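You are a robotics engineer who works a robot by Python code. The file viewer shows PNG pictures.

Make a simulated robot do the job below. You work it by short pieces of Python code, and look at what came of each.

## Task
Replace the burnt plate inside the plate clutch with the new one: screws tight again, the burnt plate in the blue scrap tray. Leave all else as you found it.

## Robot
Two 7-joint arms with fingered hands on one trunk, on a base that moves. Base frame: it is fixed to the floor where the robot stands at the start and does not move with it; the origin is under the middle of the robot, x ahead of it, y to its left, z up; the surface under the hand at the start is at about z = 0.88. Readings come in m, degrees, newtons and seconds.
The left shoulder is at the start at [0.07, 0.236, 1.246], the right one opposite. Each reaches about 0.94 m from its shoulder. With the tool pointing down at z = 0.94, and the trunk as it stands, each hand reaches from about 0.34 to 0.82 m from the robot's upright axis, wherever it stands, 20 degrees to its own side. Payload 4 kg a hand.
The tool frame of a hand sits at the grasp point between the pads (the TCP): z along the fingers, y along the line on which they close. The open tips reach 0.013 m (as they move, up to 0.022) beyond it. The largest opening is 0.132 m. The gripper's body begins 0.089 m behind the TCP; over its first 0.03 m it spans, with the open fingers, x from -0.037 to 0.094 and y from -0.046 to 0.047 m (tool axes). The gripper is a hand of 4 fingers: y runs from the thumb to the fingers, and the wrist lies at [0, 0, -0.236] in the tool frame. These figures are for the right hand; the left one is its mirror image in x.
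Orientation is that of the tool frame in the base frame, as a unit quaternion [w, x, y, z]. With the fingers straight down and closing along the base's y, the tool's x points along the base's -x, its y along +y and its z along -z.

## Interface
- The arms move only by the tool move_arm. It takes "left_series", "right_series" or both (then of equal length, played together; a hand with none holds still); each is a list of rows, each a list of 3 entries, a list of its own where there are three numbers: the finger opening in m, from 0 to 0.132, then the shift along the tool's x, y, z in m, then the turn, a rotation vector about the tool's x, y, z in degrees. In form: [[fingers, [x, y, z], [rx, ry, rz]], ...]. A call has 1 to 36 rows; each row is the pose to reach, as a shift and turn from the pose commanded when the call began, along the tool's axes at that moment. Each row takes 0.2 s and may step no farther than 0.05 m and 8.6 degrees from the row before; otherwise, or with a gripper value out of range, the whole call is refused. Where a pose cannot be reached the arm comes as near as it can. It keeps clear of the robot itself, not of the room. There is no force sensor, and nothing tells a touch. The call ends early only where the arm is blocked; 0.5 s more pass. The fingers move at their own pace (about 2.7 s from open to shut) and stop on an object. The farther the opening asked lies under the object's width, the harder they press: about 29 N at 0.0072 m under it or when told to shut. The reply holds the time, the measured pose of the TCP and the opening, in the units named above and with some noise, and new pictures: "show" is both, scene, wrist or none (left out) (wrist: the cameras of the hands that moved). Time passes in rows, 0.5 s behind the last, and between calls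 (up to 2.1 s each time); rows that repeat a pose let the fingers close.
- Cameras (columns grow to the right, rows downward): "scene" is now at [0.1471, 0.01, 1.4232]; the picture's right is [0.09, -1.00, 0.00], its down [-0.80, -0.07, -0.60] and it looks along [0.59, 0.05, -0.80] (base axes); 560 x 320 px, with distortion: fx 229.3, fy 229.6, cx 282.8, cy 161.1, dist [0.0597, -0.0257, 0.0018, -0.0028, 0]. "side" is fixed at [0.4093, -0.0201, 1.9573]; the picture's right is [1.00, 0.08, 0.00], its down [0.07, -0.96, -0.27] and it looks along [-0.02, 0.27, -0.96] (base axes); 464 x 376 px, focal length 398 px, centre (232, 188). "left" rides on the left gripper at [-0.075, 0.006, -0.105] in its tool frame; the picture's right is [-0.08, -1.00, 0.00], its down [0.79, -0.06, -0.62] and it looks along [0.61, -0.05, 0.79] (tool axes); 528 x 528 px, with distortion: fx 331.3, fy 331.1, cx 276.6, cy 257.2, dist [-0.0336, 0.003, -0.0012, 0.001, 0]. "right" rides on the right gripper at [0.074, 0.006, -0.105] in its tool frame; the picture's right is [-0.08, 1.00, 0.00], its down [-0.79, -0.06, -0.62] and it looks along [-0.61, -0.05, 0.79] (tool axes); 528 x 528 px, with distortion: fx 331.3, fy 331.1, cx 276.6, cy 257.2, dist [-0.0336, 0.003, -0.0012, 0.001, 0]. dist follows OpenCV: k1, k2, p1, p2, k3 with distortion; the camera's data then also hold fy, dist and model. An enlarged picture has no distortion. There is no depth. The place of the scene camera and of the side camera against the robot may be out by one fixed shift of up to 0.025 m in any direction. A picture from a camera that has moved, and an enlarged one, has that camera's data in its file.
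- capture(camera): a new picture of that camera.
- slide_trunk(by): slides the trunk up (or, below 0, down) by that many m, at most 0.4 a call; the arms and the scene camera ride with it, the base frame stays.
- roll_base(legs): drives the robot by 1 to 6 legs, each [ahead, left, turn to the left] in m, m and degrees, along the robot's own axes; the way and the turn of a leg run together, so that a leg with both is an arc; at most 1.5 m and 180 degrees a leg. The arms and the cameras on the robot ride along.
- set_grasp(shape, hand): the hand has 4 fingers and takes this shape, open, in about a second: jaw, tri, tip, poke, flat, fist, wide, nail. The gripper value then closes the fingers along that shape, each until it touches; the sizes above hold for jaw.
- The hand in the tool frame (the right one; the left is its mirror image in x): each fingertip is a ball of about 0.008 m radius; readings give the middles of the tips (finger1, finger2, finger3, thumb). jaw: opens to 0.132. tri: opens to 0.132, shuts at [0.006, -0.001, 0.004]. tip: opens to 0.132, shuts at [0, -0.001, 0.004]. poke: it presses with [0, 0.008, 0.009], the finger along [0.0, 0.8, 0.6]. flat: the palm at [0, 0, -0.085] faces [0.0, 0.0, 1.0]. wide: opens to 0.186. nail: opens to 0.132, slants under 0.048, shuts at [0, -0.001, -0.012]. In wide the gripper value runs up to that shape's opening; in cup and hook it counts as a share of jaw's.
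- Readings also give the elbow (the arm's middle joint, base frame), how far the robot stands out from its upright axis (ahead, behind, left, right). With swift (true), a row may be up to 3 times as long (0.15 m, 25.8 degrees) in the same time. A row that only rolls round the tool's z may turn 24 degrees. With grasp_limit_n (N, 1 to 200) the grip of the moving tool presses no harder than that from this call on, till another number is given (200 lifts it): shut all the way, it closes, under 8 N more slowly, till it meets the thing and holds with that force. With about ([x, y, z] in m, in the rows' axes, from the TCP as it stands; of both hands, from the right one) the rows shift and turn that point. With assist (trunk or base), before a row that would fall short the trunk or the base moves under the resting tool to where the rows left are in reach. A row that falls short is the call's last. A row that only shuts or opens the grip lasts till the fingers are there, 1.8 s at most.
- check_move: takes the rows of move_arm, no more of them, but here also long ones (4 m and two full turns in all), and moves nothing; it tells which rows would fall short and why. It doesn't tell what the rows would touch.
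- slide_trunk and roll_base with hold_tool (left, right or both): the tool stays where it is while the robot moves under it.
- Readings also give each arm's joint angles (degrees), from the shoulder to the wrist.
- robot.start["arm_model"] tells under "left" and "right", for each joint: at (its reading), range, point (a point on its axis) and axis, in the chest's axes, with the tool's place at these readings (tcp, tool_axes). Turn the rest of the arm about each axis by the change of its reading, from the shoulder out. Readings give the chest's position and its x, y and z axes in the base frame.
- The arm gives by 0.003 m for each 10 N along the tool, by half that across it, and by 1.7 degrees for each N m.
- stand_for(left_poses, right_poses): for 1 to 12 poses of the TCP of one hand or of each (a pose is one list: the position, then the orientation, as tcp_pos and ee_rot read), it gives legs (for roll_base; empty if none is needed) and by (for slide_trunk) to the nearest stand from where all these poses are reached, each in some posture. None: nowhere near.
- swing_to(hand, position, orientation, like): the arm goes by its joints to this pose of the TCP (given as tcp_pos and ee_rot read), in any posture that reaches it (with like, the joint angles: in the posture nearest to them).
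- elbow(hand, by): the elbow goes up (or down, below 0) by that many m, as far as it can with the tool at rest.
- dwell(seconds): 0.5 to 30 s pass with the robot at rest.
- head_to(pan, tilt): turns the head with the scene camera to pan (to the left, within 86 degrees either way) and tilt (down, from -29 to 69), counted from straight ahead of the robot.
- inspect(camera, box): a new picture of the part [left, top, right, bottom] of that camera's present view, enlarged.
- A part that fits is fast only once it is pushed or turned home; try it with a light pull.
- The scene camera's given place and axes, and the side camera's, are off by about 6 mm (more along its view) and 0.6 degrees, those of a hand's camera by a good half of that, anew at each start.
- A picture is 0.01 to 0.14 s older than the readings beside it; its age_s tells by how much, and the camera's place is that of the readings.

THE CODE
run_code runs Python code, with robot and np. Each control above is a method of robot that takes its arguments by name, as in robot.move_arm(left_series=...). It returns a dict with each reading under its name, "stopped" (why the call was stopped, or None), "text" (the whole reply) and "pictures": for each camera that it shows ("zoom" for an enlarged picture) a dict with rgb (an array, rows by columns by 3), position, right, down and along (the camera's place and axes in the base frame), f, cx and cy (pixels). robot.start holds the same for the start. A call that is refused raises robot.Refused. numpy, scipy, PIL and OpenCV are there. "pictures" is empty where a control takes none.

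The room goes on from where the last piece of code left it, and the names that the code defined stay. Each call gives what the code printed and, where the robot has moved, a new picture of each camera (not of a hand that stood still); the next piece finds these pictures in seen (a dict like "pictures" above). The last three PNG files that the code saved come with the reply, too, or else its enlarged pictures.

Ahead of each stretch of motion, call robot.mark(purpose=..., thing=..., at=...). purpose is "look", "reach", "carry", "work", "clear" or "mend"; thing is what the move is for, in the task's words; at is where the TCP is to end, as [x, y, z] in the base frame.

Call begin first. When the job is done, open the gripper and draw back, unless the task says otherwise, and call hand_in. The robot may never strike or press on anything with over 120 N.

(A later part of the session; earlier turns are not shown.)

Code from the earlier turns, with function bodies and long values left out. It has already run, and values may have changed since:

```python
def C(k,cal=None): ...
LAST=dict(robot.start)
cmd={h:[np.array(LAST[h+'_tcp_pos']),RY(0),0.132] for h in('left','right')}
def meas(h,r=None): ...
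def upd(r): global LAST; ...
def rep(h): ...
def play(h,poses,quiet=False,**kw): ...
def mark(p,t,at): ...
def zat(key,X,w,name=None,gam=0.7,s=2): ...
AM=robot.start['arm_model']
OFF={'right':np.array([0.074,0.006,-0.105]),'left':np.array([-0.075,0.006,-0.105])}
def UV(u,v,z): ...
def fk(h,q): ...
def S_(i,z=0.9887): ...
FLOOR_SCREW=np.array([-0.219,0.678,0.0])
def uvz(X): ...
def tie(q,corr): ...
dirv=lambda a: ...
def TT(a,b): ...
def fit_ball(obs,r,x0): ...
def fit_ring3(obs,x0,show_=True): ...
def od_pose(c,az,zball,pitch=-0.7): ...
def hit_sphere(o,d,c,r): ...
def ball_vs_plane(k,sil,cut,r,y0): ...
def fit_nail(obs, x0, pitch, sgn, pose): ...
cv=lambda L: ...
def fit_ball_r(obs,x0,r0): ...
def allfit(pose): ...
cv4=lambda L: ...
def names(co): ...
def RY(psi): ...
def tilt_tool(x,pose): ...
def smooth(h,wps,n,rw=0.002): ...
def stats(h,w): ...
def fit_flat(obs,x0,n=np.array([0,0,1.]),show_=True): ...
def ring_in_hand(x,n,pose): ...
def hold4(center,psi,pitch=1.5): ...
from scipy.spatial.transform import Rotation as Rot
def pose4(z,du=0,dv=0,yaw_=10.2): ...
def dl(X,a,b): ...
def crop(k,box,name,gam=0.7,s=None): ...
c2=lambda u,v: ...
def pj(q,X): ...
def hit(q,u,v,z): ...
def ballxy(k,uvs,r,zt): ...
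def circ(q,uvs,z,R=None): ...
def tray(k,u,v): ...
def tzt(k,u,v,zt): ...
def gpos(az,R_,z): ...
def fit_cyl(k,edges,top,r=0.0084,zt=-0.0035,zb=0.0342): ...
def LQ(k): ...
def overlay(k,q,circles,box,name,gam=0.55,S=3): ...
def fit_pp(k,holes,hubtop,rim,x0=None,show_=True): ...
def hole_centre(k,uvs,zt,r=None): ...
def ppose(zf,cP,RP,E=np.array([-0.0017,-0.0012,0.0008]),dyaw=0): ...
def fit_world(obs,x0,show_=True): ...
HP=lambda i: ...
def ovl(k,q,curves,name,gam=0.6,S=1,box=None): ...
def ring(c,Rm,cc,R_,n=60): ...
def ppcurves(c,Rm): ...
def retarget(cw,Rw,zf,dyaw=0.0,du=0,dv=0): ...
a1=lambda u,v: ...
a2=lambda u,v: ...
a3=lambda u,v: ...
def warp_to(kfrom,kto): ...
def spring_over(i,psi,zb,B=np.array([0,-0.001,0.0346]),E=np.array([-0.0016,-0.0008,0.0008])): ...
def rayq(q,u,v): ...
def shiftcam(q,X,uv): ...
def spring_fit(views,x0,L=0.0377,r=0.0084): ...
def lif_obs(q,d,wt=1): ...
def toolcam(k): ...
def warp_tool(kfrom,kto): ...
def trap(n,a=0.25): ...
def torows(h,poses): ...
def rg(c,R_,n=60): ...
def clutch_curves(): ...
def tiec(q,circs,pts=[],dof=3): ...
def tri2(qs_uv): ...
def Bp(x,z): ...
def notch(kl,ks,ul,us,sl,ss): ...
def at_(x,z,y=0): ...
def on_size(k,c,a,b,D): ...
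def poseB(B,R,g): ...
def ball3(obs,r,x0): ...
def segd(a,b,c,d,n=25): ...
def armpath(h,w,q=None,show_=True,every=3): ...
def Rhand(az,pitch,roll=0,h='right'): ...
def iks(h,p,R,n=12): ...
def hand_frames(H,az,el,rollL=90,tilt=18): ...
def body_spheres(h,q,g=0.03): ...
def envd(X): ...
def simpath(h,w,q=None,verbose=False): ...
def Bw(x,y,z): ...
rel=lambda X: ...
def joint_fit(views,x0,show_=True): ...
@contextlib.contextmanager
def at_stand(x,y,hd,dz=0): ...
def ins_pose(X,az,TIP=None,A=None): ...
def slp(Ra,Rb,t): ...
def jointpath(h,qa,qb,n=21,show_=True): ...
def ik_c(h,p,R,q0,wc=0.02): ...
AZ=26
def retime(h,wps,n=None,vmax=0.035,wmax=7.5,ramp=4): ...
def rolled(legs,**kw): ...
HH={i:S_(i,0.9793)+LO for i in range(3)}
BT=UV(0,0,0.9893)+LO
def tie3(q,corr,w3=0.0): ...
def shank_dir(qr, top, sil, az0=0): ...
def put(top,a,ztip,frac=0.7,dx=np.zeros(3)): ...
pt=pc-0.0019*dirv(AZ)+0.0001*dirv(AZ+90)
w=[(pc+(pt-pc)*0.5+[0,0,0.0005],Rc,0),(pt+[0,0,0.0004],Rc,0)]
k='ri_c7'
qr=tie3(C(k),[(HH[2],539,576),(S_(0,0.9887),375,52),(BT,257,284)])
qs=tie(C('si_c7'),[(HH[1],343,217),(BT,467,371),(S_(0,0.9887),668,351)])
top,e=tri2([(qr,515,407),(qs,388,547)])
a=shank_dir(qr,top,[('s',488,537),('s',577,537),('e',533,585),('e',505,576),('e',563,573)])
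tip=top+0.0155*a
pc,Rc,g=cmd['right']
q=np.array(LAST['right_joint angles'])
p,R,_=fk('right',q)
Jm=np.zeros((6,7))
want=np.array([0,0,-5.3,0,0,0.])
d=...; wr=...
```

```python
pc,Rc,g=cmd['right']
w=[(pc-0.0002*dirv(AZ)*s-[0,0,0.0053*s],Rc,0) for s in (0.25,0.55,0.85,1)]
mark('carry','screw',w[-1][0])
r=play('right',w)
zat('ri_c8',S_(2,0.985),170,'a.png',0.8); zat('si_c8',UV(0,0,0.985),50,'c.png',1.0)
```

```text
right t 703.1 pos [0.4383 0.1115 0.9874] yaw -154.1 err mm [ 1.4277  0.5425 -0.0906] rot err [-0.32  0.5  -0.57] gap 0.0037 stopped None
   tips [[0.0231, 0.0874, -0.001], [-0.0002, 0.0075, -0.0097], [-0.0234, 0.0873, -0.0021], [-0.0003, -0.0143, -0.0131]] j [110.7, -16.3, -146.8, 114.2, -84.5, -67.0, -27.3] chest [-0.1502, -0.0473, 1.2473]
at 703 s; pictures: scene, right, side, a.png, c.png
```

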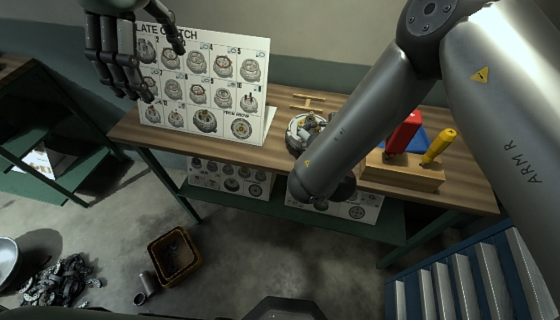

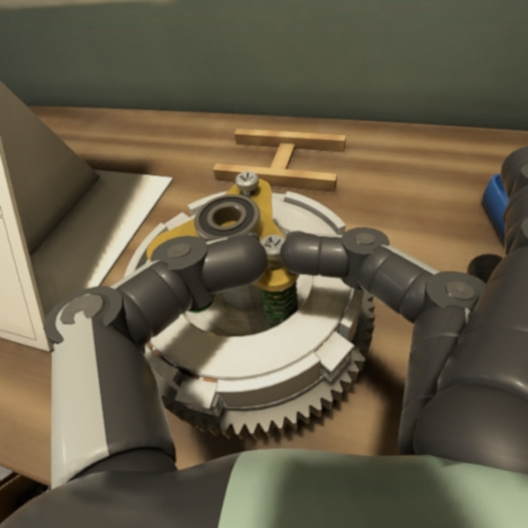

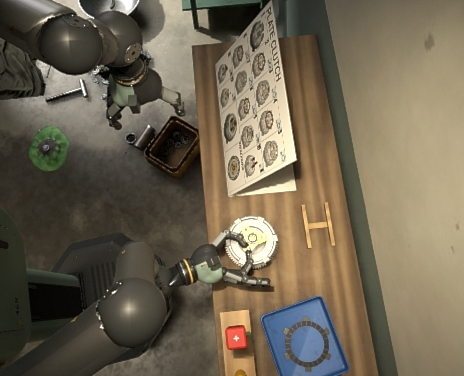

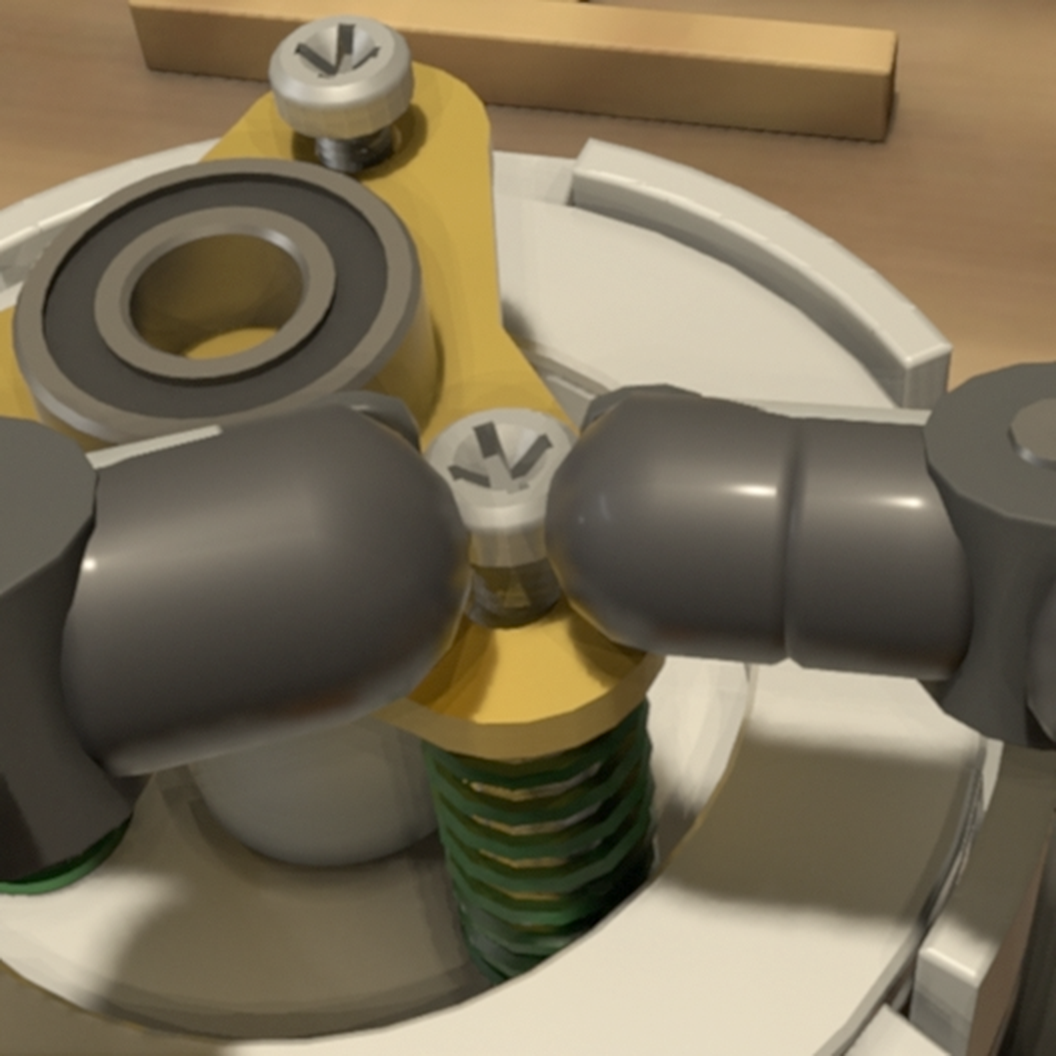

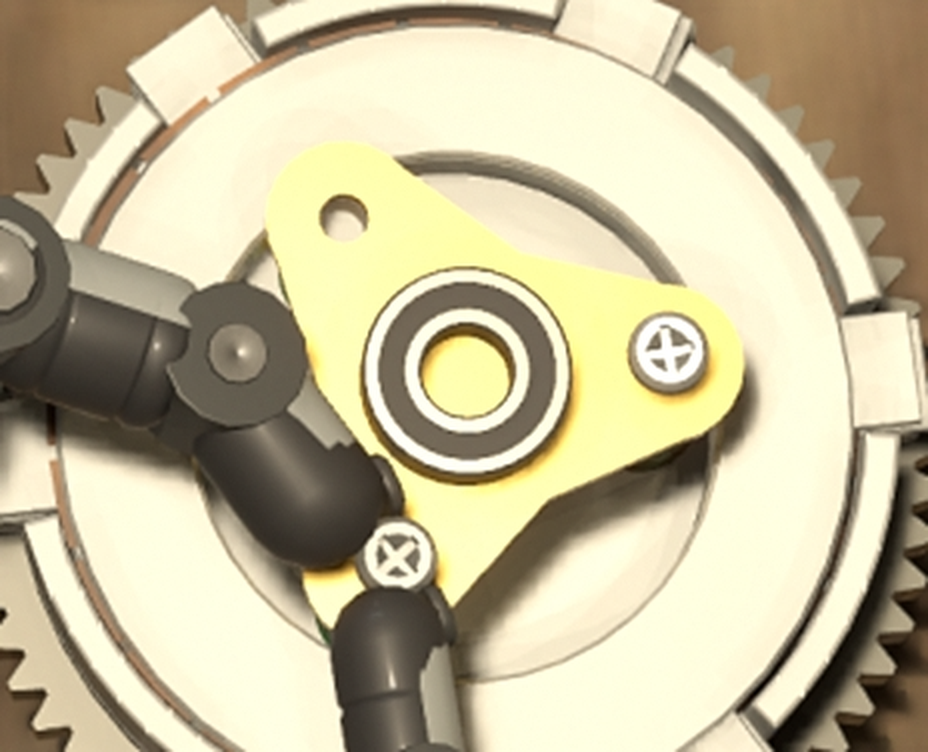

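```python
pc,Rc,g=cmd['right']
pa=pc-0.0008*dirv(AZ)
w=[(pa,Rc,0.0),(pa,Rc,0.014),(pa-0.001*dirv(AZ)+[0,0,0.003],Rc,0.014),(pa-0.003*dirv(AZ)+[0,0,0.012],Rc,0.014),(pa-0.003*dirv(AZ)+[0,0,0.026],Rc,0.016),(pa-0.003*dirv(AZ)+[0,0,0.036],Rc,0.018),(pa-0.003*dirv(AZ)+[0,0,0.040],Rc,0.02)]
w=[(p,R,g if i<2 else 0.014) for i,(p,R,g) in enumerate(w)]
txt=robot.check_move(right_series=torows('right',w))['text']; print(txt[:100])
mark('clear','screw',w[-1][0])
r=play('right',w)
zat('ri_c9',UV(0,0,0.985),170,'a.png',0.8); zat('le_c9',UV(0,0,0.985),70,'b.png',0.7); zat('si_c9',UV(0,0,0.985),50,'c.png',1.0)
```

```text
right hand would fall short: row 3 (row 3: joint 3, 5 at its end (1 is at the shoulder); short by 0.
right t 705.6 pos [0.4387 0.1095 0.9874] yaw -154.2 err mm [  5.2432   0.2083 -40.0906] rot err [-0.25  0.52 -0.66] gap 0.0138 stopped None
   tips [[0.0232, 0.1023, -0.0115], [0.0004, 0.0154, -0.01], [-0.0232, 0.1026, -0.0116], [0.0005, -0.0161, -0.0142]] j [110.4, -16.5, -147.1, 114.2, -85.3, -67.1, -26.3] chest [-0.15, -0.0472, 1.2473]
at 706 s; pictures: scene, right, side, a.png, b.png, c.png
```

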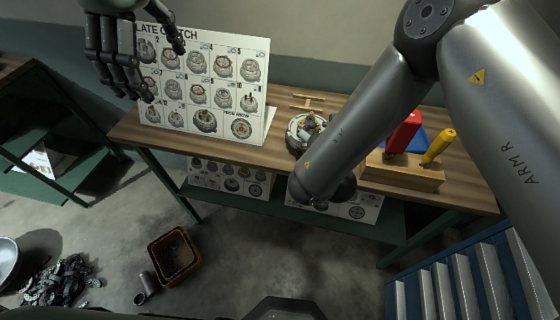

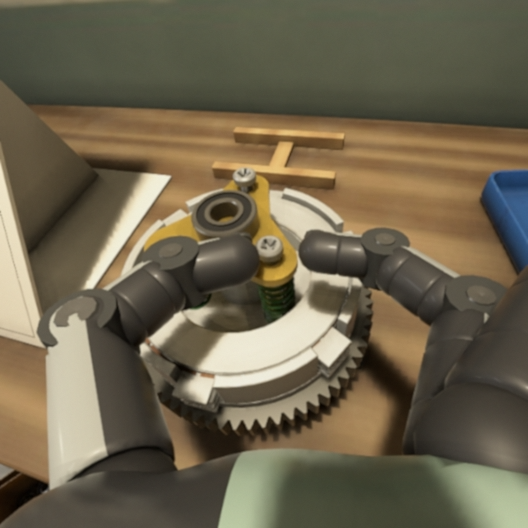

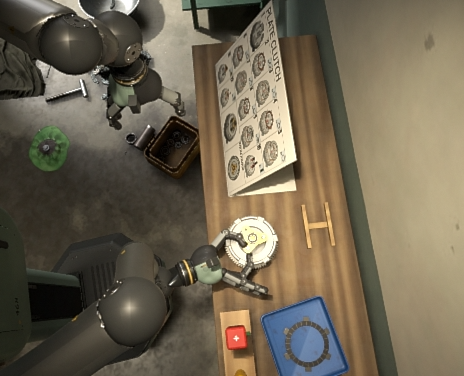

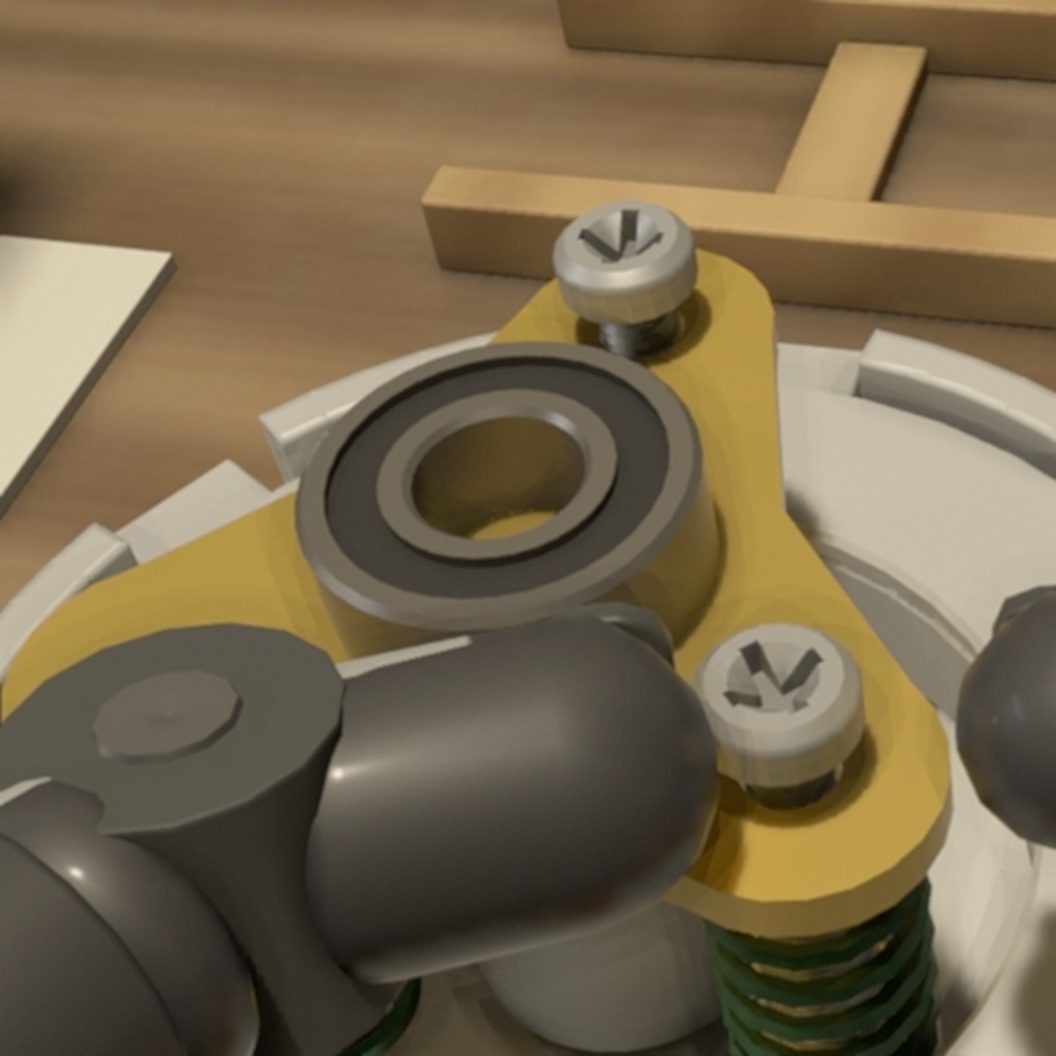

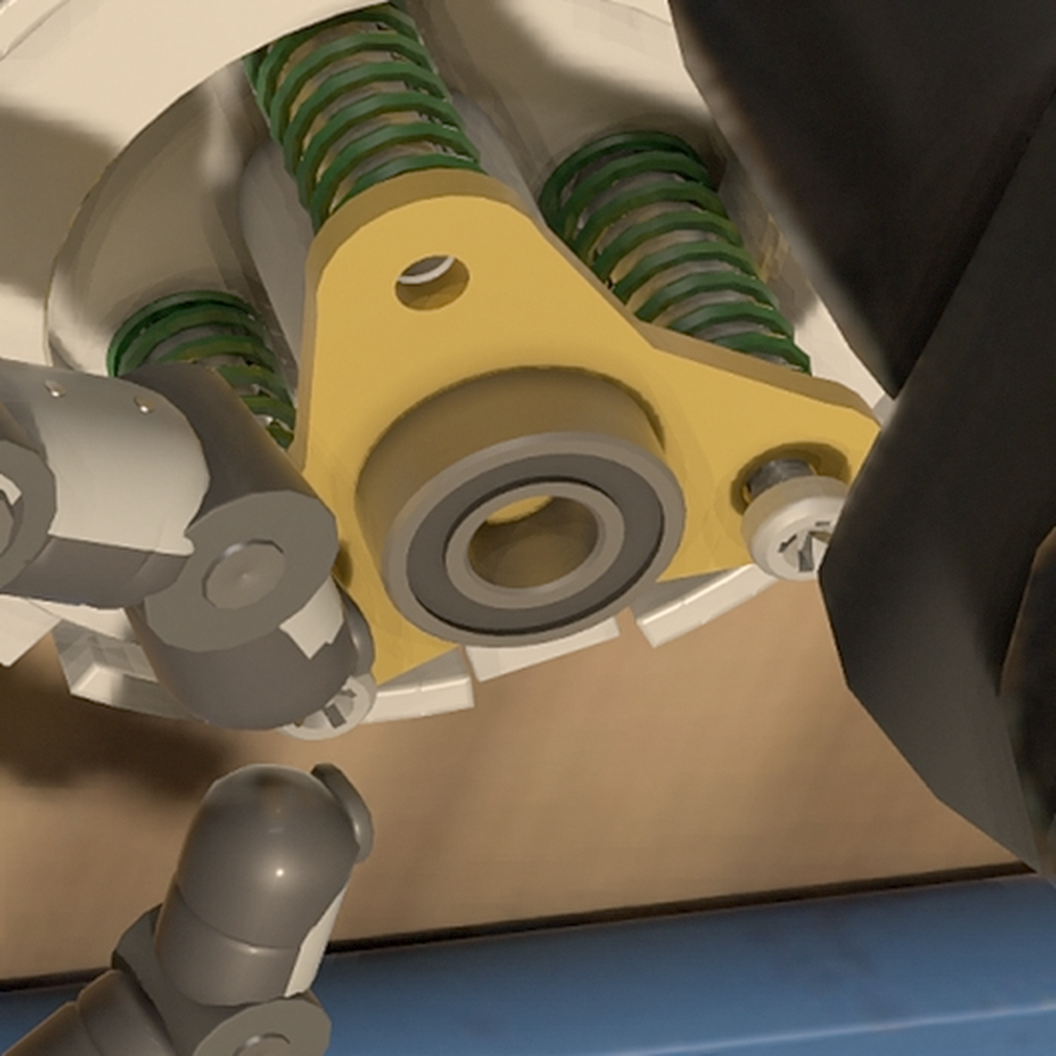

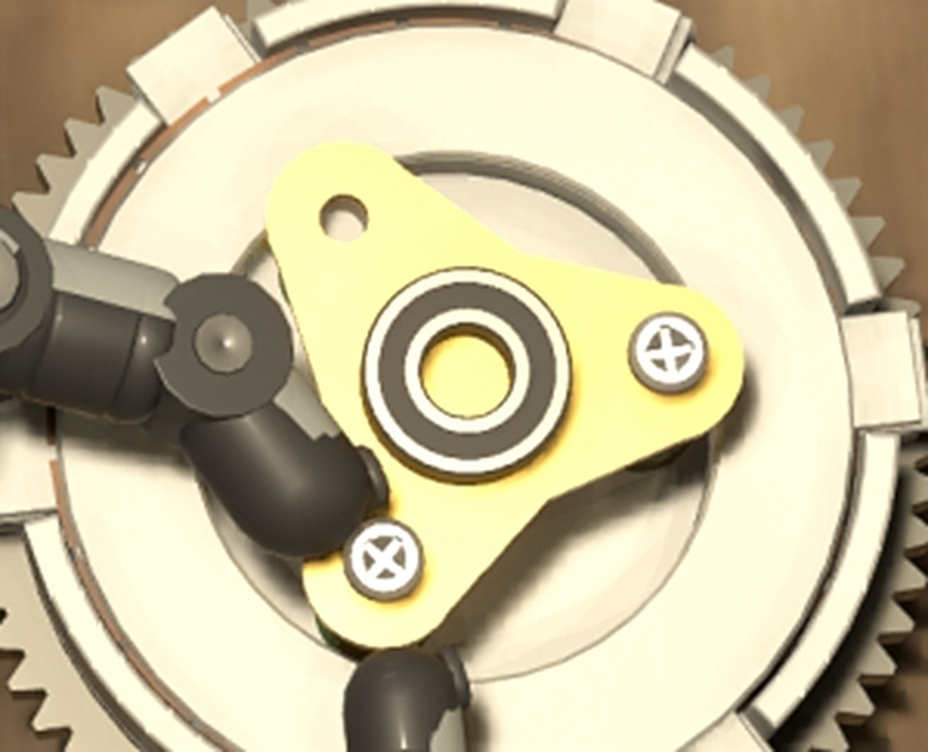

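```python
def sync(h,e=(-0.0008,0,0.0008)):
    p,R=meas(h); cmd[h][0]=p-np.array(e); cmd[h][1]=R
def trunk(by,**kw):
    z0=LAST['chest position'][2]; r=robot.slide_trunk(by=by,**kw); upd(r); held=kw.get('hold_tool')
    for h in cmd:
        if held not in (h,'both'): cmd[h][0]=cmd[h][0]+[0,0,by]
    print('chest',LAST['chest position'],r['stopped']); rep('left',); rep('right'); return r
sync('right')
mark('clear','screw',cmd['right'][0]+[0,0,0.1])
r=trunk(0.10)
print(FLOOR_SCREW)
zat('si_d0',np.array(FLOOR_SCREW),70,'a.png',0.6); zat('si_d1',UV(0,0,0.985),50,'c.png',1.0); zat('le_d0',UV(0,0,0.985),60,'b.png',0.7)
```

```text
chest [-0.149, -0.048, 1.3469] None
left t 707.4 pos [0.2037 0.3376 1.3258] yaw 98.2 err mm [-1.6  0.5 -0.3] rot err [-0.17  0.15 -0.31] gap 0.1093 stopped None
   tips [[-0.0233, 0.0626, 0.0057], [0.0001, 0.063, 0.0048], [0.023, 0.062, 0.0059], [-0.0002, -0.0649, 0.0034]] j [-21.6, 146.1, 45.9, 105.8, -81.1, 50.8, -46.2] chest [-0.149, -0.048, 1.3469]
right t 707.4 pos [0.4387 0.1095 1.086 ] yaw -154.0 err mm [-0.8  0.  -0.6] rot err [-0.21  0.28  0.17] gap 0.0138 stopped None
   tips [[0.0232, 0.1023, -0.0115], [0.0004, 0.0154, -0.01], [-0.0232, 0.1026, -0.0116], [0.0005, -0.0161, -0.0142]] j [110.9, -16.0, -146.7, 114.5, -84.3, -67.1, -27.7] chest [-0.149, -0.048, 1.3469]
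[-0.219  0.678  0.   ]
at 707 s; pictures: scene, right, left, side, a.png, c.png, b.png
```

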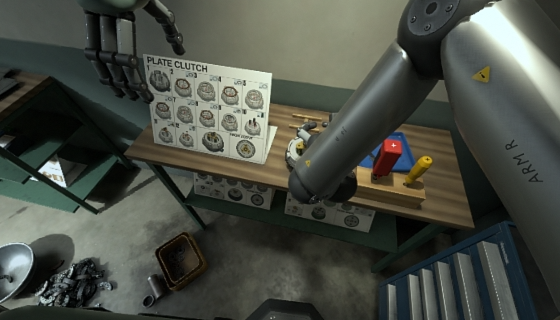

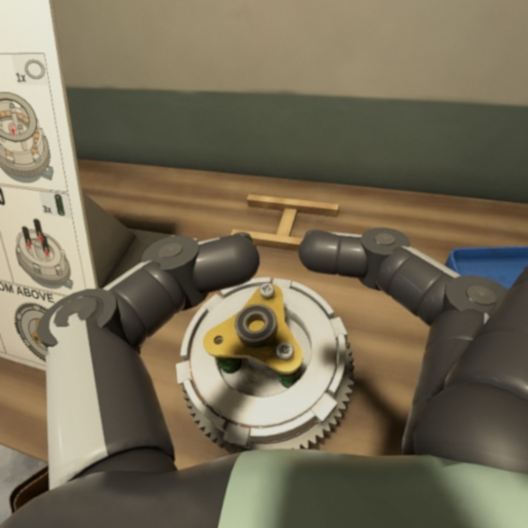

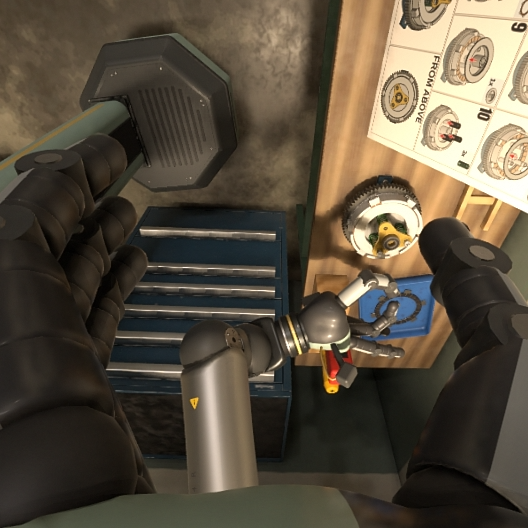

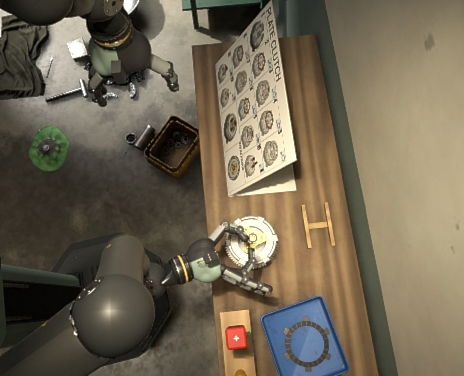

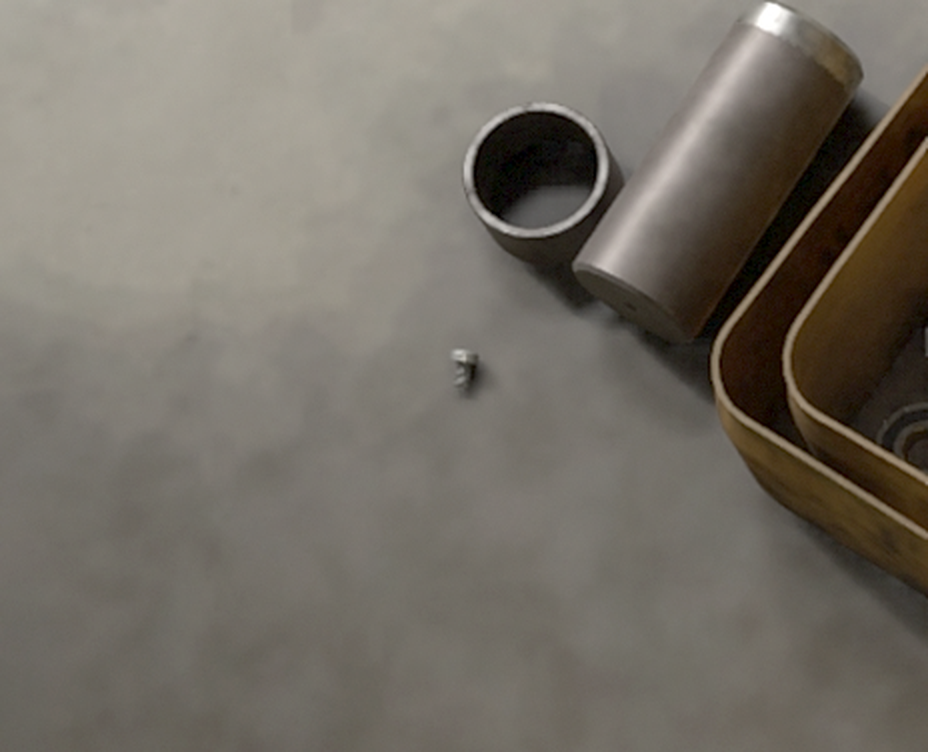

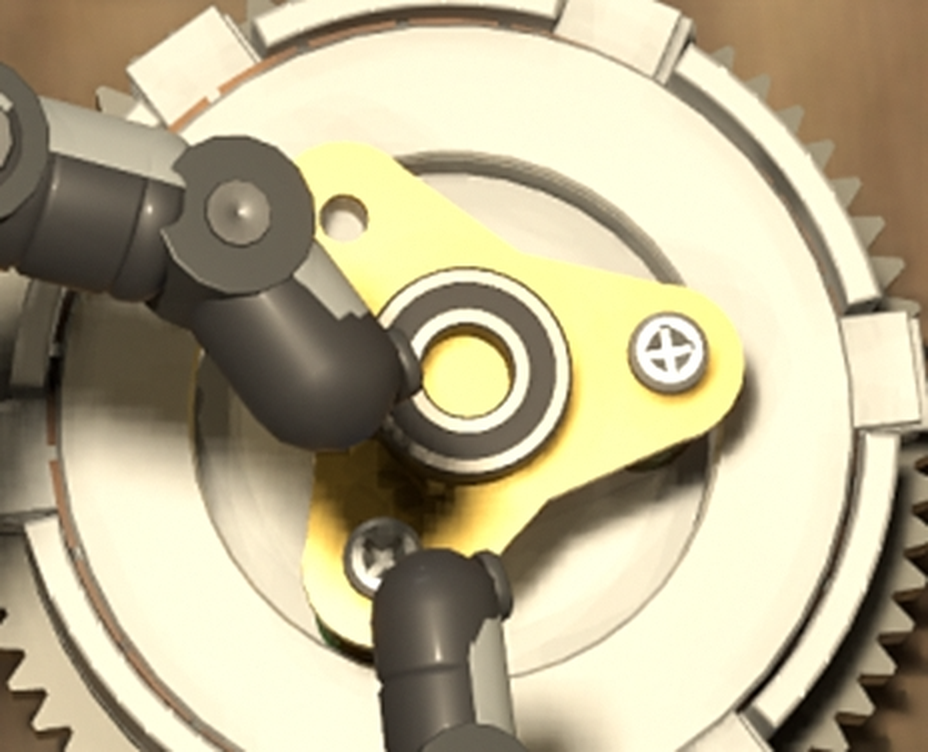

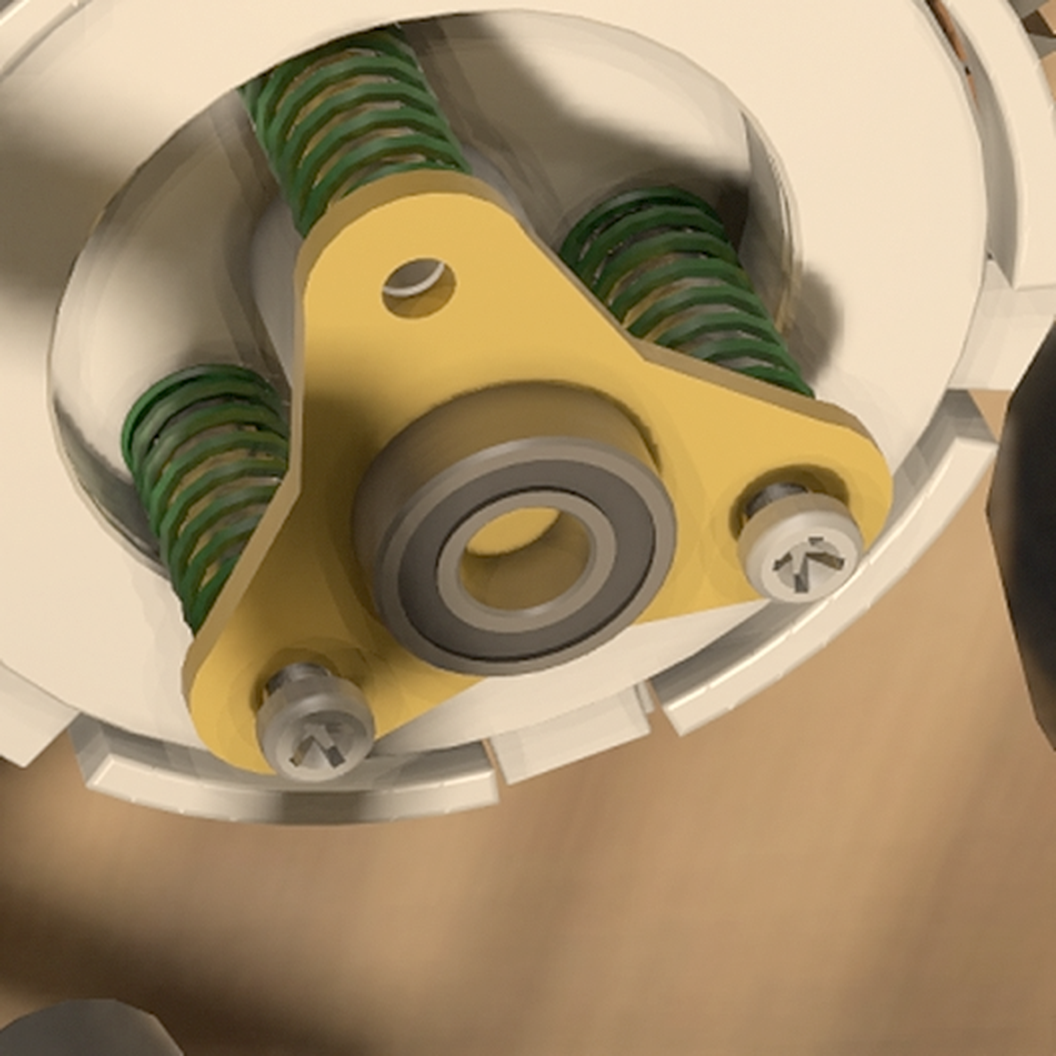

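```python
zat('sc_d0',np.array(FLOOR_SCREW)+[0.03,0.02,0.03],80,'a.png',0.6)
zat('si_d2',np.array(FLOOR_SCREW),16,'b.png',0.6)
zat('si_d3',np.array([-0.25,0.5,0]),260,'c.png',0.6)
print(LAST['stands out'],LAST['trunk travel left (down, up)'],LAST['head pan, tilt'])
print(robot.start['text'][:3000])
```

```text
[0.632, 0.288, 0.495, 0.305] [-0.825, 0.115] [5.3, 53.1]
time_s: 0.0
left_tcp_pos: [0.4997, 0.4049, 1.2068]
left_ee_rot: [0.0, 0.0, 1.0, -0.001]
left_finger_gap: 0.1319
left_shape: jaw
left_fingertips: [[-0.0235, 0.0739, 0.0054], [0.0007, 0.0745, 0.0056], [0.0224, 0.0742, 0.005], [0.0004, -0.0765, 0.0035]]
left_joint angles: [-18.4, 146.4, 19.5, 93.0, -74.6, 51.4, -149.7]
left_elbow: [0.1921, 0.4196, 1.5165]
right_tcp_pos: [0.5533, -0.0834, 1.1321]
right_ee_rot: [0.0, 0.0, 1.0, 0.001]
right_finger_gap: 0.1318
right_shape: jaw
right_fingertips: [[0.0226, 0.0737, 0.0052], [-0.0001, 0.074, 0.0046], [-0.0227, 0.074, 0.0054], [0.0002, -0.0756, 0.0034]]
right_joint angles: [126.5, 15.7, -110.6, 85.6, -83.7, 35.4, 65.5]
right_elbow: [0.3526, -0.3005, 1.4397]
trunk travel left (down, up): [-0.725, 0.215]
robot x, y, heading: [0.0016, -0.0006, 0.1]
stands out: [0.606, 0.288, 0.5, 0.377]
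chest position: [0.0045, 0.0019, 1.2456]
chest axes: [[1.0, 0.0, -0.0035], [0.0, 1.0, -0.001], [0.0035, 0.001, 1.0]]
head pan, tilt: [5.3, 53.1]
at 707 s; pictures: a.png, b.png, c.png
```

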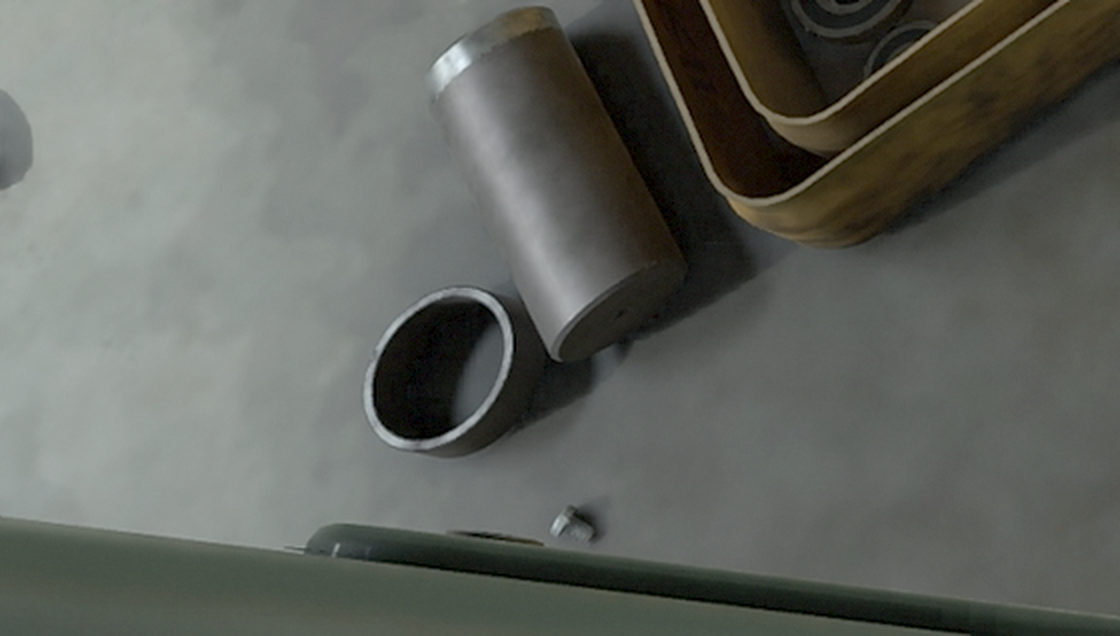

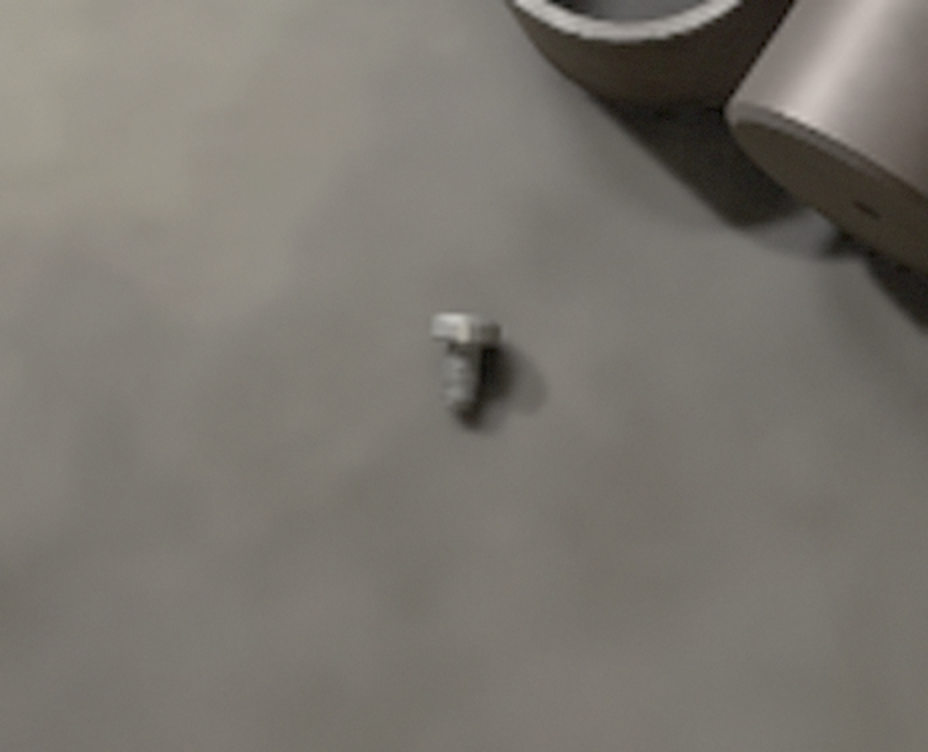

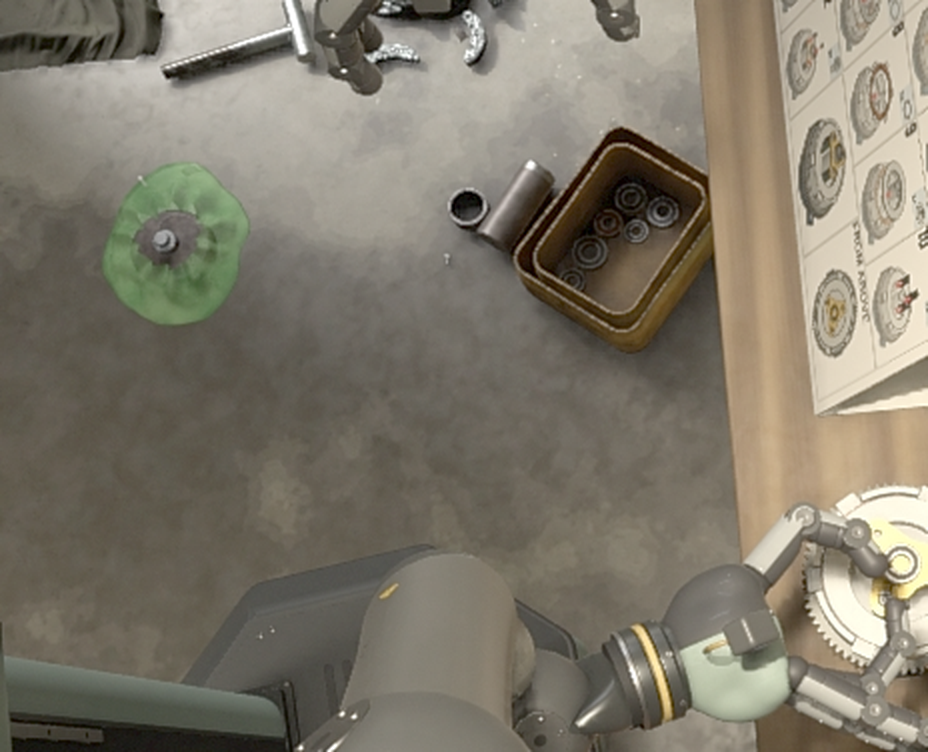

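```python
qs_=C('si_d0'); qc=C('sc_d0')
X,e=tri2([(qs_,464,357),(qc,563,520)]); print('screw head',X.round(4),e, hit(qs_,464,357,0.006).round(4),hit(qc,563,520,0.006).round(4))
Fs=hit(qs_,464,357,0.006); qc=shiftcam(qc,Fs,(563,520))
h_=hit(C('si_d2'),466,328,0.006); t_=hit(C('si_d2'),459,412,0.003); print('head->tip az',np.degrees(np.arctan2(*(t_-h_)[1::-1])),np.linalg.norm(t_-h_))
for nm,a_,b_ in (('ring top',(537,170),(440,367)),('roller end',(630,306),(622,314)),('box corner',(713,375),(740,200))):
    X,e=tri2([(qs_,*a_),(qc,*b_)]); print(nm,((X-Fs)*1000).round(0),e)
print('ring R',np.linalg.norm(hit(qs_,464,172,0.045)-hit(qs_,610,168,0.045))/2,'roller ends',((hit(qs_,574,266,0.033)-Fs)*1000).round(0),((hit(qs_,697,340,0.03)-Fs)*1000).round(0))
q3=C('si_d3')
for nm,uv_,z in (('green thing',(175,245),0.03),('green edge',(248,235),0.03),('box near corner',(632,350),0.0),('box right',(712,190),0.08),('tool',(230,52),0.01),('base edge',(430,545),0.2),('base corner',(255,585),0.2)):
    print(nm,hit(q3,*uv_,z).round(3))
```

```text
screw head [-0.2195  0.6847  0.0027] [array([0.4, 1.1]), array([-1.2, -0.1])] [-0.2187  0.6839  0.006 ] [-0.2189  0.6827  0.006 ]
head->tip az -89.56291064973504 0.013866549659319924
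ring top [23. 73. 20.] [array([0.2, 0.5]), array([-0.5, -0. ])]
roller end [68. 19. 18.] [array([0.2, 0.7]), array([-0.7, -0.1])]
box corner [124. -32.  94.] [array([-0.9, -2.8]), array([2.9, 0.3])]
ring R 0.02855823909717584 roller ends [46. 31. 27.] [98.  5. 24.]
green thing [-0.611  0.663  0.03 ]
green edge [-0.508  0.687  0.03 ]
box near corner [0.066 0.564 0.   ]
box right [0.166 0.787 0.08 ]
tool [-0.601  0.988  0.01 ]
base edge [-0.121  0.233  0.2  ]
base corner [-0.331  0.166  0.2  ]
at 707 s; pictures: none, as the robot has not moved
```

```python
r0=robot.capture(camera='scene'); 
zat('sc_d1',np.array([0.2,-0.7,0.3]),240,'a.png',0.6)
print(AM['left']['range']); print(OFF)
Rl=cmd['left'][1]; print(Rl.round(2))
# left tool: camera on -x. On the floor: -x toward the head (azimuth 90)
def RL_(camaz): # left hand, tool down, camera toward camaz
    x=-dirv(camaz); z=np.array([0,0,-1.]); return np.stack([x,np.cross(z,x),z],1)
print(RL_(90))
b=LAST['robot x, y, heading']
with at_stand(b[0],b[1],b[2],-0.715):
    s=iks('left',np.array([*Fs[:2],0.0]),RL_(88),24)
    for m,q in s: print(round(m),q.round(0).astype(int).tolist(),fk('left',q)[2][3].round(2))
```

```text
[[-66.0, 170.0], [-23.0, 147.0], [-147.0, 147.0], [2.0, 144.0], [-84.0, 84.0], [-115.0, 115.0], [-172.0, 172.0]]
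{'right': array([ 0.074,  0.006, -0.105]), 'left': array([-0.075,  0.006, -0.105])}
[[ 0.15 -0.99 -0.  ]
 [-0.99 -0.15  0.  ]
 [ 0.   -0.   -1.  ]]
[[-0. -1.  0.]
 [-1.  0.  0.]
 [-0.  0. -1.]]
48 [-7, 99, -65, 80, -18, 18, -112] [-0.25  0.53  0.55]
46 [-20, 100, -56, 81, -14, 18, -109] [-0.24  0.53  0.56]
44 [-22, 100, -55, 81, -13, 19, -109] [-0.24  0.53  0.56]
35 [-31, 102, -49, 81, -9, 19, -106] [-0.23  0.53  0.56]
15 [7, 19, 87, 78, -37, -100, 109] [-0.17  0.34  0.22]
15 [1, 21, 67, 77, 43, -100, 49] [-0.19  0.34  0.22]
15 [-51, 61, 38, 70, -69, -11, -152] [-0.35  0.46  0.42]
15 [1, 23, 64, 75, 54, -100, 40] [-0.19  0.35  0.22]
14 [1, 24, 63, 74, 59, -101, 36] [-0.19  0.36  0.23]
10 [2, 27, 59, 69, 74, -102, 23] [-0.19  0.37  0.24]
9 [92, 56, 138, 78, 41, 11, -68] [-0.09  0.53  0.52]
6 [55, 37, 113, 67, 78, -25, -38] [-0.04  0.48  0.37]
6 [121, 70, 141, 81, 10, 19, -92] [-0.17  0.54  0.56]
0 [47, 34, 106, 65, 84, -35, -32] [-0.05  0.46  0.34]
0 [-66, 70, 35, 74, -57, 1, -142] [-0.34  0.48  0.47]
0 [3, 29, 57, 65, 84, -103, 15] [-0.19  0.38  0.24]
at 707 s; pictures: a.png
```

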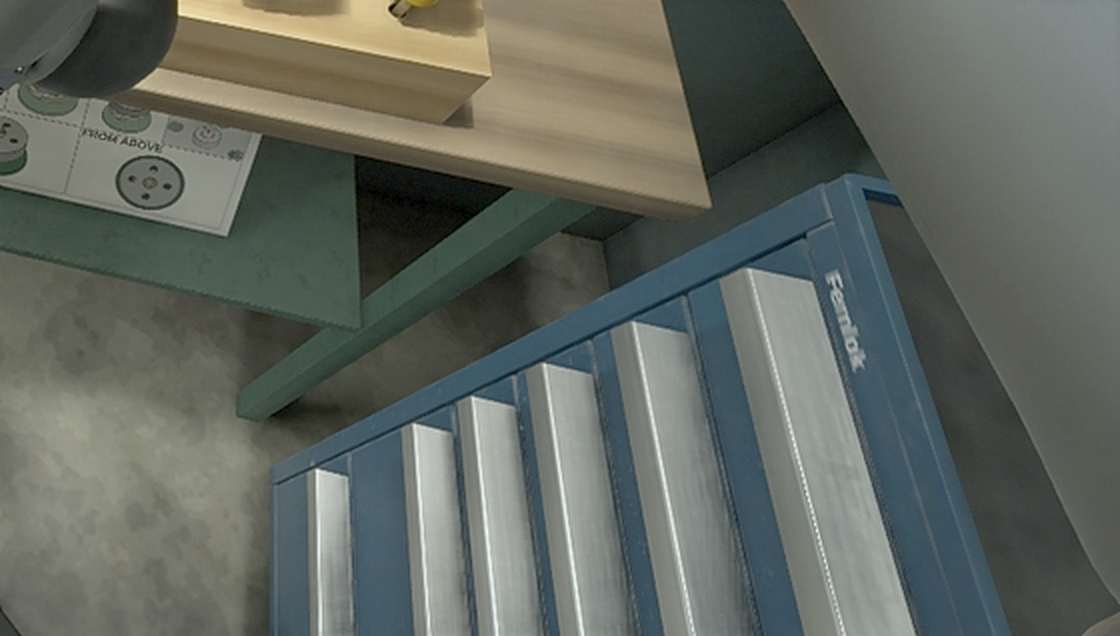

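```python
qc=C('sc_d1'); f0=hit(qc,272,470,0.0); print('cabinet floor corner',f0.round(3),hit(qc,270,636,0).round(3))
for z in (0.05,0.1): print(z,hit(qc,272,470,z).round(3))
for z in (0.7,0.8,0.9,1.0): print('top corner',z,hit(qc,848,175,z).round(3),hit(qc,1005,636,z).round(3))
print('leg',hit(qc,250,415,0).round(3))
# left arm out to the side (trunk now +0.1; it will go down 0.8)
DZ=0.80
pL=np.array([*Fs[:2],0.10+DZ])
RLs=RL_(88)
wl=retime('left',[(np.array([0.05,0.56,1.25]),RL_(340),0.11),(np.array([-0.14,0.67,1.05]),RL_(50),0.11),(pL,RLs,0.11)],vmax=0.035,wmax=7)
stats('left',wl); print(simpath('left',wl)); print(robot.check_move(left_series=torows('left',wl))['text'][:300])
wl2=retime('left',[(np.array([0.05,0.56,1.25]),RL_(215),0.11),(np.array([-0.14,0.67,1.05]),RL_(135),0.11),(pL,RLs,0.11)],vmax=0.035,wmax=7)
stats('left',wl2); print(simpath('left',wl2)); print(robot.check_move(left_series=torows('left',wl2))['text'][:300])
pR=np.array([0.235,-0.10,1.20])
wr=retime('right',[(np.array([0.40,0.06,1.13]),slp(cmd['right'][1],RY(165),0.6),0.014),(np.array([0.30,-0.02,1.18]),RY(100),0.014),(pR,RY(25),0.014)],vmax=0.03,wmax=7)
stats('right',wr); print(simpath('right',wr)); print(robot.check_move(right_series=torows('right',wr))['text'][:300])
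```

```text
cabinet floor corner [ 0.408 -0.412  0.   ] [ 0.23  -0.442  0.   ]
0.05 [ 0.394 -0.398  0.05 ]
0.1 [ 0.38  -0.384  0.1  ]
top corner 0.7 [ 0.615 -0.607  0.7  ] [ 0.303 -0.668  0.7  ]
top corner 0.8 [ 0.538 -0.534  0.8  ] [ 0.263 -0.587  0.8  ]
top corner 0.9 [ 0.462 -0.46   0.9  ] [ 0.224 -0.506  0.9  ]
top corner 1.0 [ 0.385 -0.387  1.   ] [ 0.184 -0.425  1.   ]
leg [ 0.462 -0.374  0.   ]
rows 37 max step 0.031 max turn 6.85 max horiz acc 0.22
{'q': array([  17.,  110.,  -80.,   91.,  -28.,   18., -116.]), 'e': np.float64(30.5), 'dq': 27, 'marg': 37, 'elbow': array([-0.29,  0.51,  1.43]), 'cl': {}}
Traceback (most recent call last):
  File "code550", line 10, in <module>
    stats('left',wl); print(simpath('left',wl)); print(robot.check_move(left_series=torows('left',wl))['text'][:300])
                                                       ~~~~~~~~~~~~~~~~^^^^^^^^^^^^^^^^^^^^^^^^^^^^^^^
Refused: the rows must be a list of 1 to 36 entries
at 707 s; pictures: none, as the robot has not moved
```

```python
_envd=envd
def envd(X):
    d=_envd(X); u,v,z=uvz(X)/1000
    box=lambda lo,hi:np.linalg.norm(np.maximum(0,np.maximum(np.array(lo)-[u,v,z],np.array([u,v,z])-hi)))
    d['cab']=box([-0.85,-1.1,0],[-0.115,-0.515,0.99]); d['bench']=box([-0.115,-0.518,0],[0.29,0.68,0.879]); d.pop('table')
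    if z<0.3:
        d['roller']=segd(Fs+[0.068,0.019,0.022],Fs+[0.123,0.137,0.022],X,X,n=12)-0.028
        d['box']=segd(Fs+[0.15,-0.025,0.05],Fs+[0.25,0.15,0.05],X,X,n=12)-0.045
    return d
print(uvz(np.array([0.394,-0.398,0])),uvz(np.array([0.2,-0.437,0])))
for mid in ([(np.array([0.08,0.52,1.27]),RL_(305),0.11),(np.array([-0.10,0.64,1.10]),RL_(20),0.11)],[(np.array([0.04,0.50,1.22]),RL_(310),0.11),(np.array([-0.12,0.60,1.05]),RL_(30),0.11)],[(np.array([0.02,0.56,1.30]),RL_(320),0.11),(np.array([-0.17,0.66,1.16]),RL_(40),0.11)]):
    wl=retime('left',mid+[(pL,RLs,0.11)],vmax=0.038,wmax=7.8)
    stats('left',wl); print(simpath('left',wl)); print(robot.check_move(left_series=torows('left',wl[:36]))['text'][:200])
for pR,ps in ((np.array([0.20,0.09,1.20]),60),(np.array([0.22,0.03,1.20]),60),(np.array([0.19,0.14,1.20]),90)):
    wr=retime('right',[(np.array([0.39,0.10,1.13]),slp(cmd['right'][1],RY(170),0.6),0.014),(np.array([0.29,0.09,1.18]),RY(130),0.014),(pR,RY(ps),0.014)],vmax=0.03,wmax=7)
    stats('right',wr); s1=simpath('right',wr); print(s1); print(robot.check_move(right_series=torows('right',wr))['text'][:200])
    best={}
    for dz in np.arange(0,0.85,0.05):
        for X,r_ in body_spheres('right',s1['q']):
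            for n_,v in envd(X-[0,0,dz]).items(): best[n_]=min(best.get(n_,9),round(v-r_,3))
    print('  on the way down',{k_:v for k_,v in best.items() if v<0.15})
```

```text
[-138.6 -517.6    0. ] [-336.4 -522.3    0. ]
rows 42 max step 0.0313 max turn 7.77 max horiz acc 0.14
{'q': array([   9.,  111.,  -76.,   91.,  -24.,   19., -113.]), 'e': np.float64(80.3), 'dq': 13, 'marg': 36, 'elbow': array([-0.27,  0.51,  1.44]), 'cl': {}}
left hand would fall short: row 17, 18, 19, 20, 21, 22, 23, 24, 25, 26, 27, 28, 29 (row 17: joint 2, 7 at its end (1 is at the shoulder); short by 0.008 m and 6.0 degrees; another posture of the arm r
rows 41 max step 0.0265 max turn 7.74 max horiz acc 0.15
{'q': array([  12.,  110.,  -78.,   91.,  -26.,   19., -114.]), 'e': np.float64(60.1), 'dq': 29, 'marg': 37, 'elbow': array([-0.28,  0.51,  1.44]), 'cl': {}}
left hand would fall short: row 18, 19, 20, 21, 22, 23, 24, 25, 26, 27 (row 18: joint 2, 7 at its end (1 is at the shoulder); short by 0.015 m and 8.0 degrees; another posture of the arm reaches the l
rows 39 max step 0.038 max turn 7.8 max horiz acc 0.17
{'q': array([  26.,  110.,  -84.,   90.,  -33.,   17., -119.]), 'e': np.float64(78.7), 'dq': 20, 'marg': 37, 'elbow': array([-0.3 ,  0.5 ,  1.43]), 'cl': {}}
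left hand would fall short: row 15, 16, 17, 18, 19, 20, 21, 22, 23, 24, 25, 26, 27 (row 15: joint 2, 7 at its end (1 is at the shoulder); short by 0.004 m and 2.0 degrees; another posture of the arm r
rows 30 max step 0.0142 max turn 6.92 max horiz acc 0.07
{'q': array([124.,  10., -94., 114., -77.,  31.,  64.]), 'e': np.float64(0.0), 'dq': 9, 'marg': 7, 'elbow': array([ 0.27, -0.19,  1.54]), 'cl': {'red': (np.float64(0.052), 6)}}
every row is in reach
right fingertips at the last pose, as now bent (base frame): [[0.099, 0.122, 1.214], [0.186, 0.098, 1.212], [0.121, 0.162, 1.214], [0.213, 0.082, 1.215]]
  on the way down {'red': np.float64(0.081), 'yel': np.float64(0.081), 'block': np.float64(0.058), 'clutch': np.float64(0.111), 'cab': np.float64(0.141), 'bench': np.float64(0.043)}
rows 30 max step 0.0145 max turn 6.92 max horiz acc 0.09
{'q': array([126.,  21., -96., 122., -77.,  32.,  62.]), 'e': np.float64(0.0), 'dq': 9, 'marg': 7, 'elbow': array([ 0.28, -0.26,  1.54]), 'cl': {'red': (np.float64(0.052), 6)}}
every row is in reach
right fingertips at the last pose, as now bent (base frame): [[0.119, 0.062, 1.214], [0.206, 0.038, 1.212], [0.141, 0.102, 1.214], [0.233, 0.022, 1.215]]
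  on the way down {'red': np.float64(0.102), 'yel': np.float64(0.095), 'block': np.float64(0.065), 'clutch': np.float64(0.121), 'cab': np.float64(0.091), 'bench': np.float64(0.05)}
rows 26 max step 0.0203 max turn 6.81 max horiz acc 0.2
{'q': array([126.,   2., -96., 105., -75.,  33.,  34.]), 'e': np.float64(0.0), 'dq': 9, 'marg': 9, 'elbow': array([ 0.25, -0.14,  1.55]), 'cl': {'red': (np.float64(0.052), 6)}}
every row is in reach
right fingertips at the last pose, as now bent (base frame): [[0.087, 0.117, 1.214], [0.174, 0.141, 1.212], [0.086, 0.163, 1.214], [0.206, 0.141, 1.215]]
  on the way down {'red': np.float64(0.081), 'yel': np.float64(0.104), 'block': np.float64(0.071), 'clutch': np.float64(0.093), 'bench': np.float64(0.047)}
at 707 s; pictures: scene, side
```

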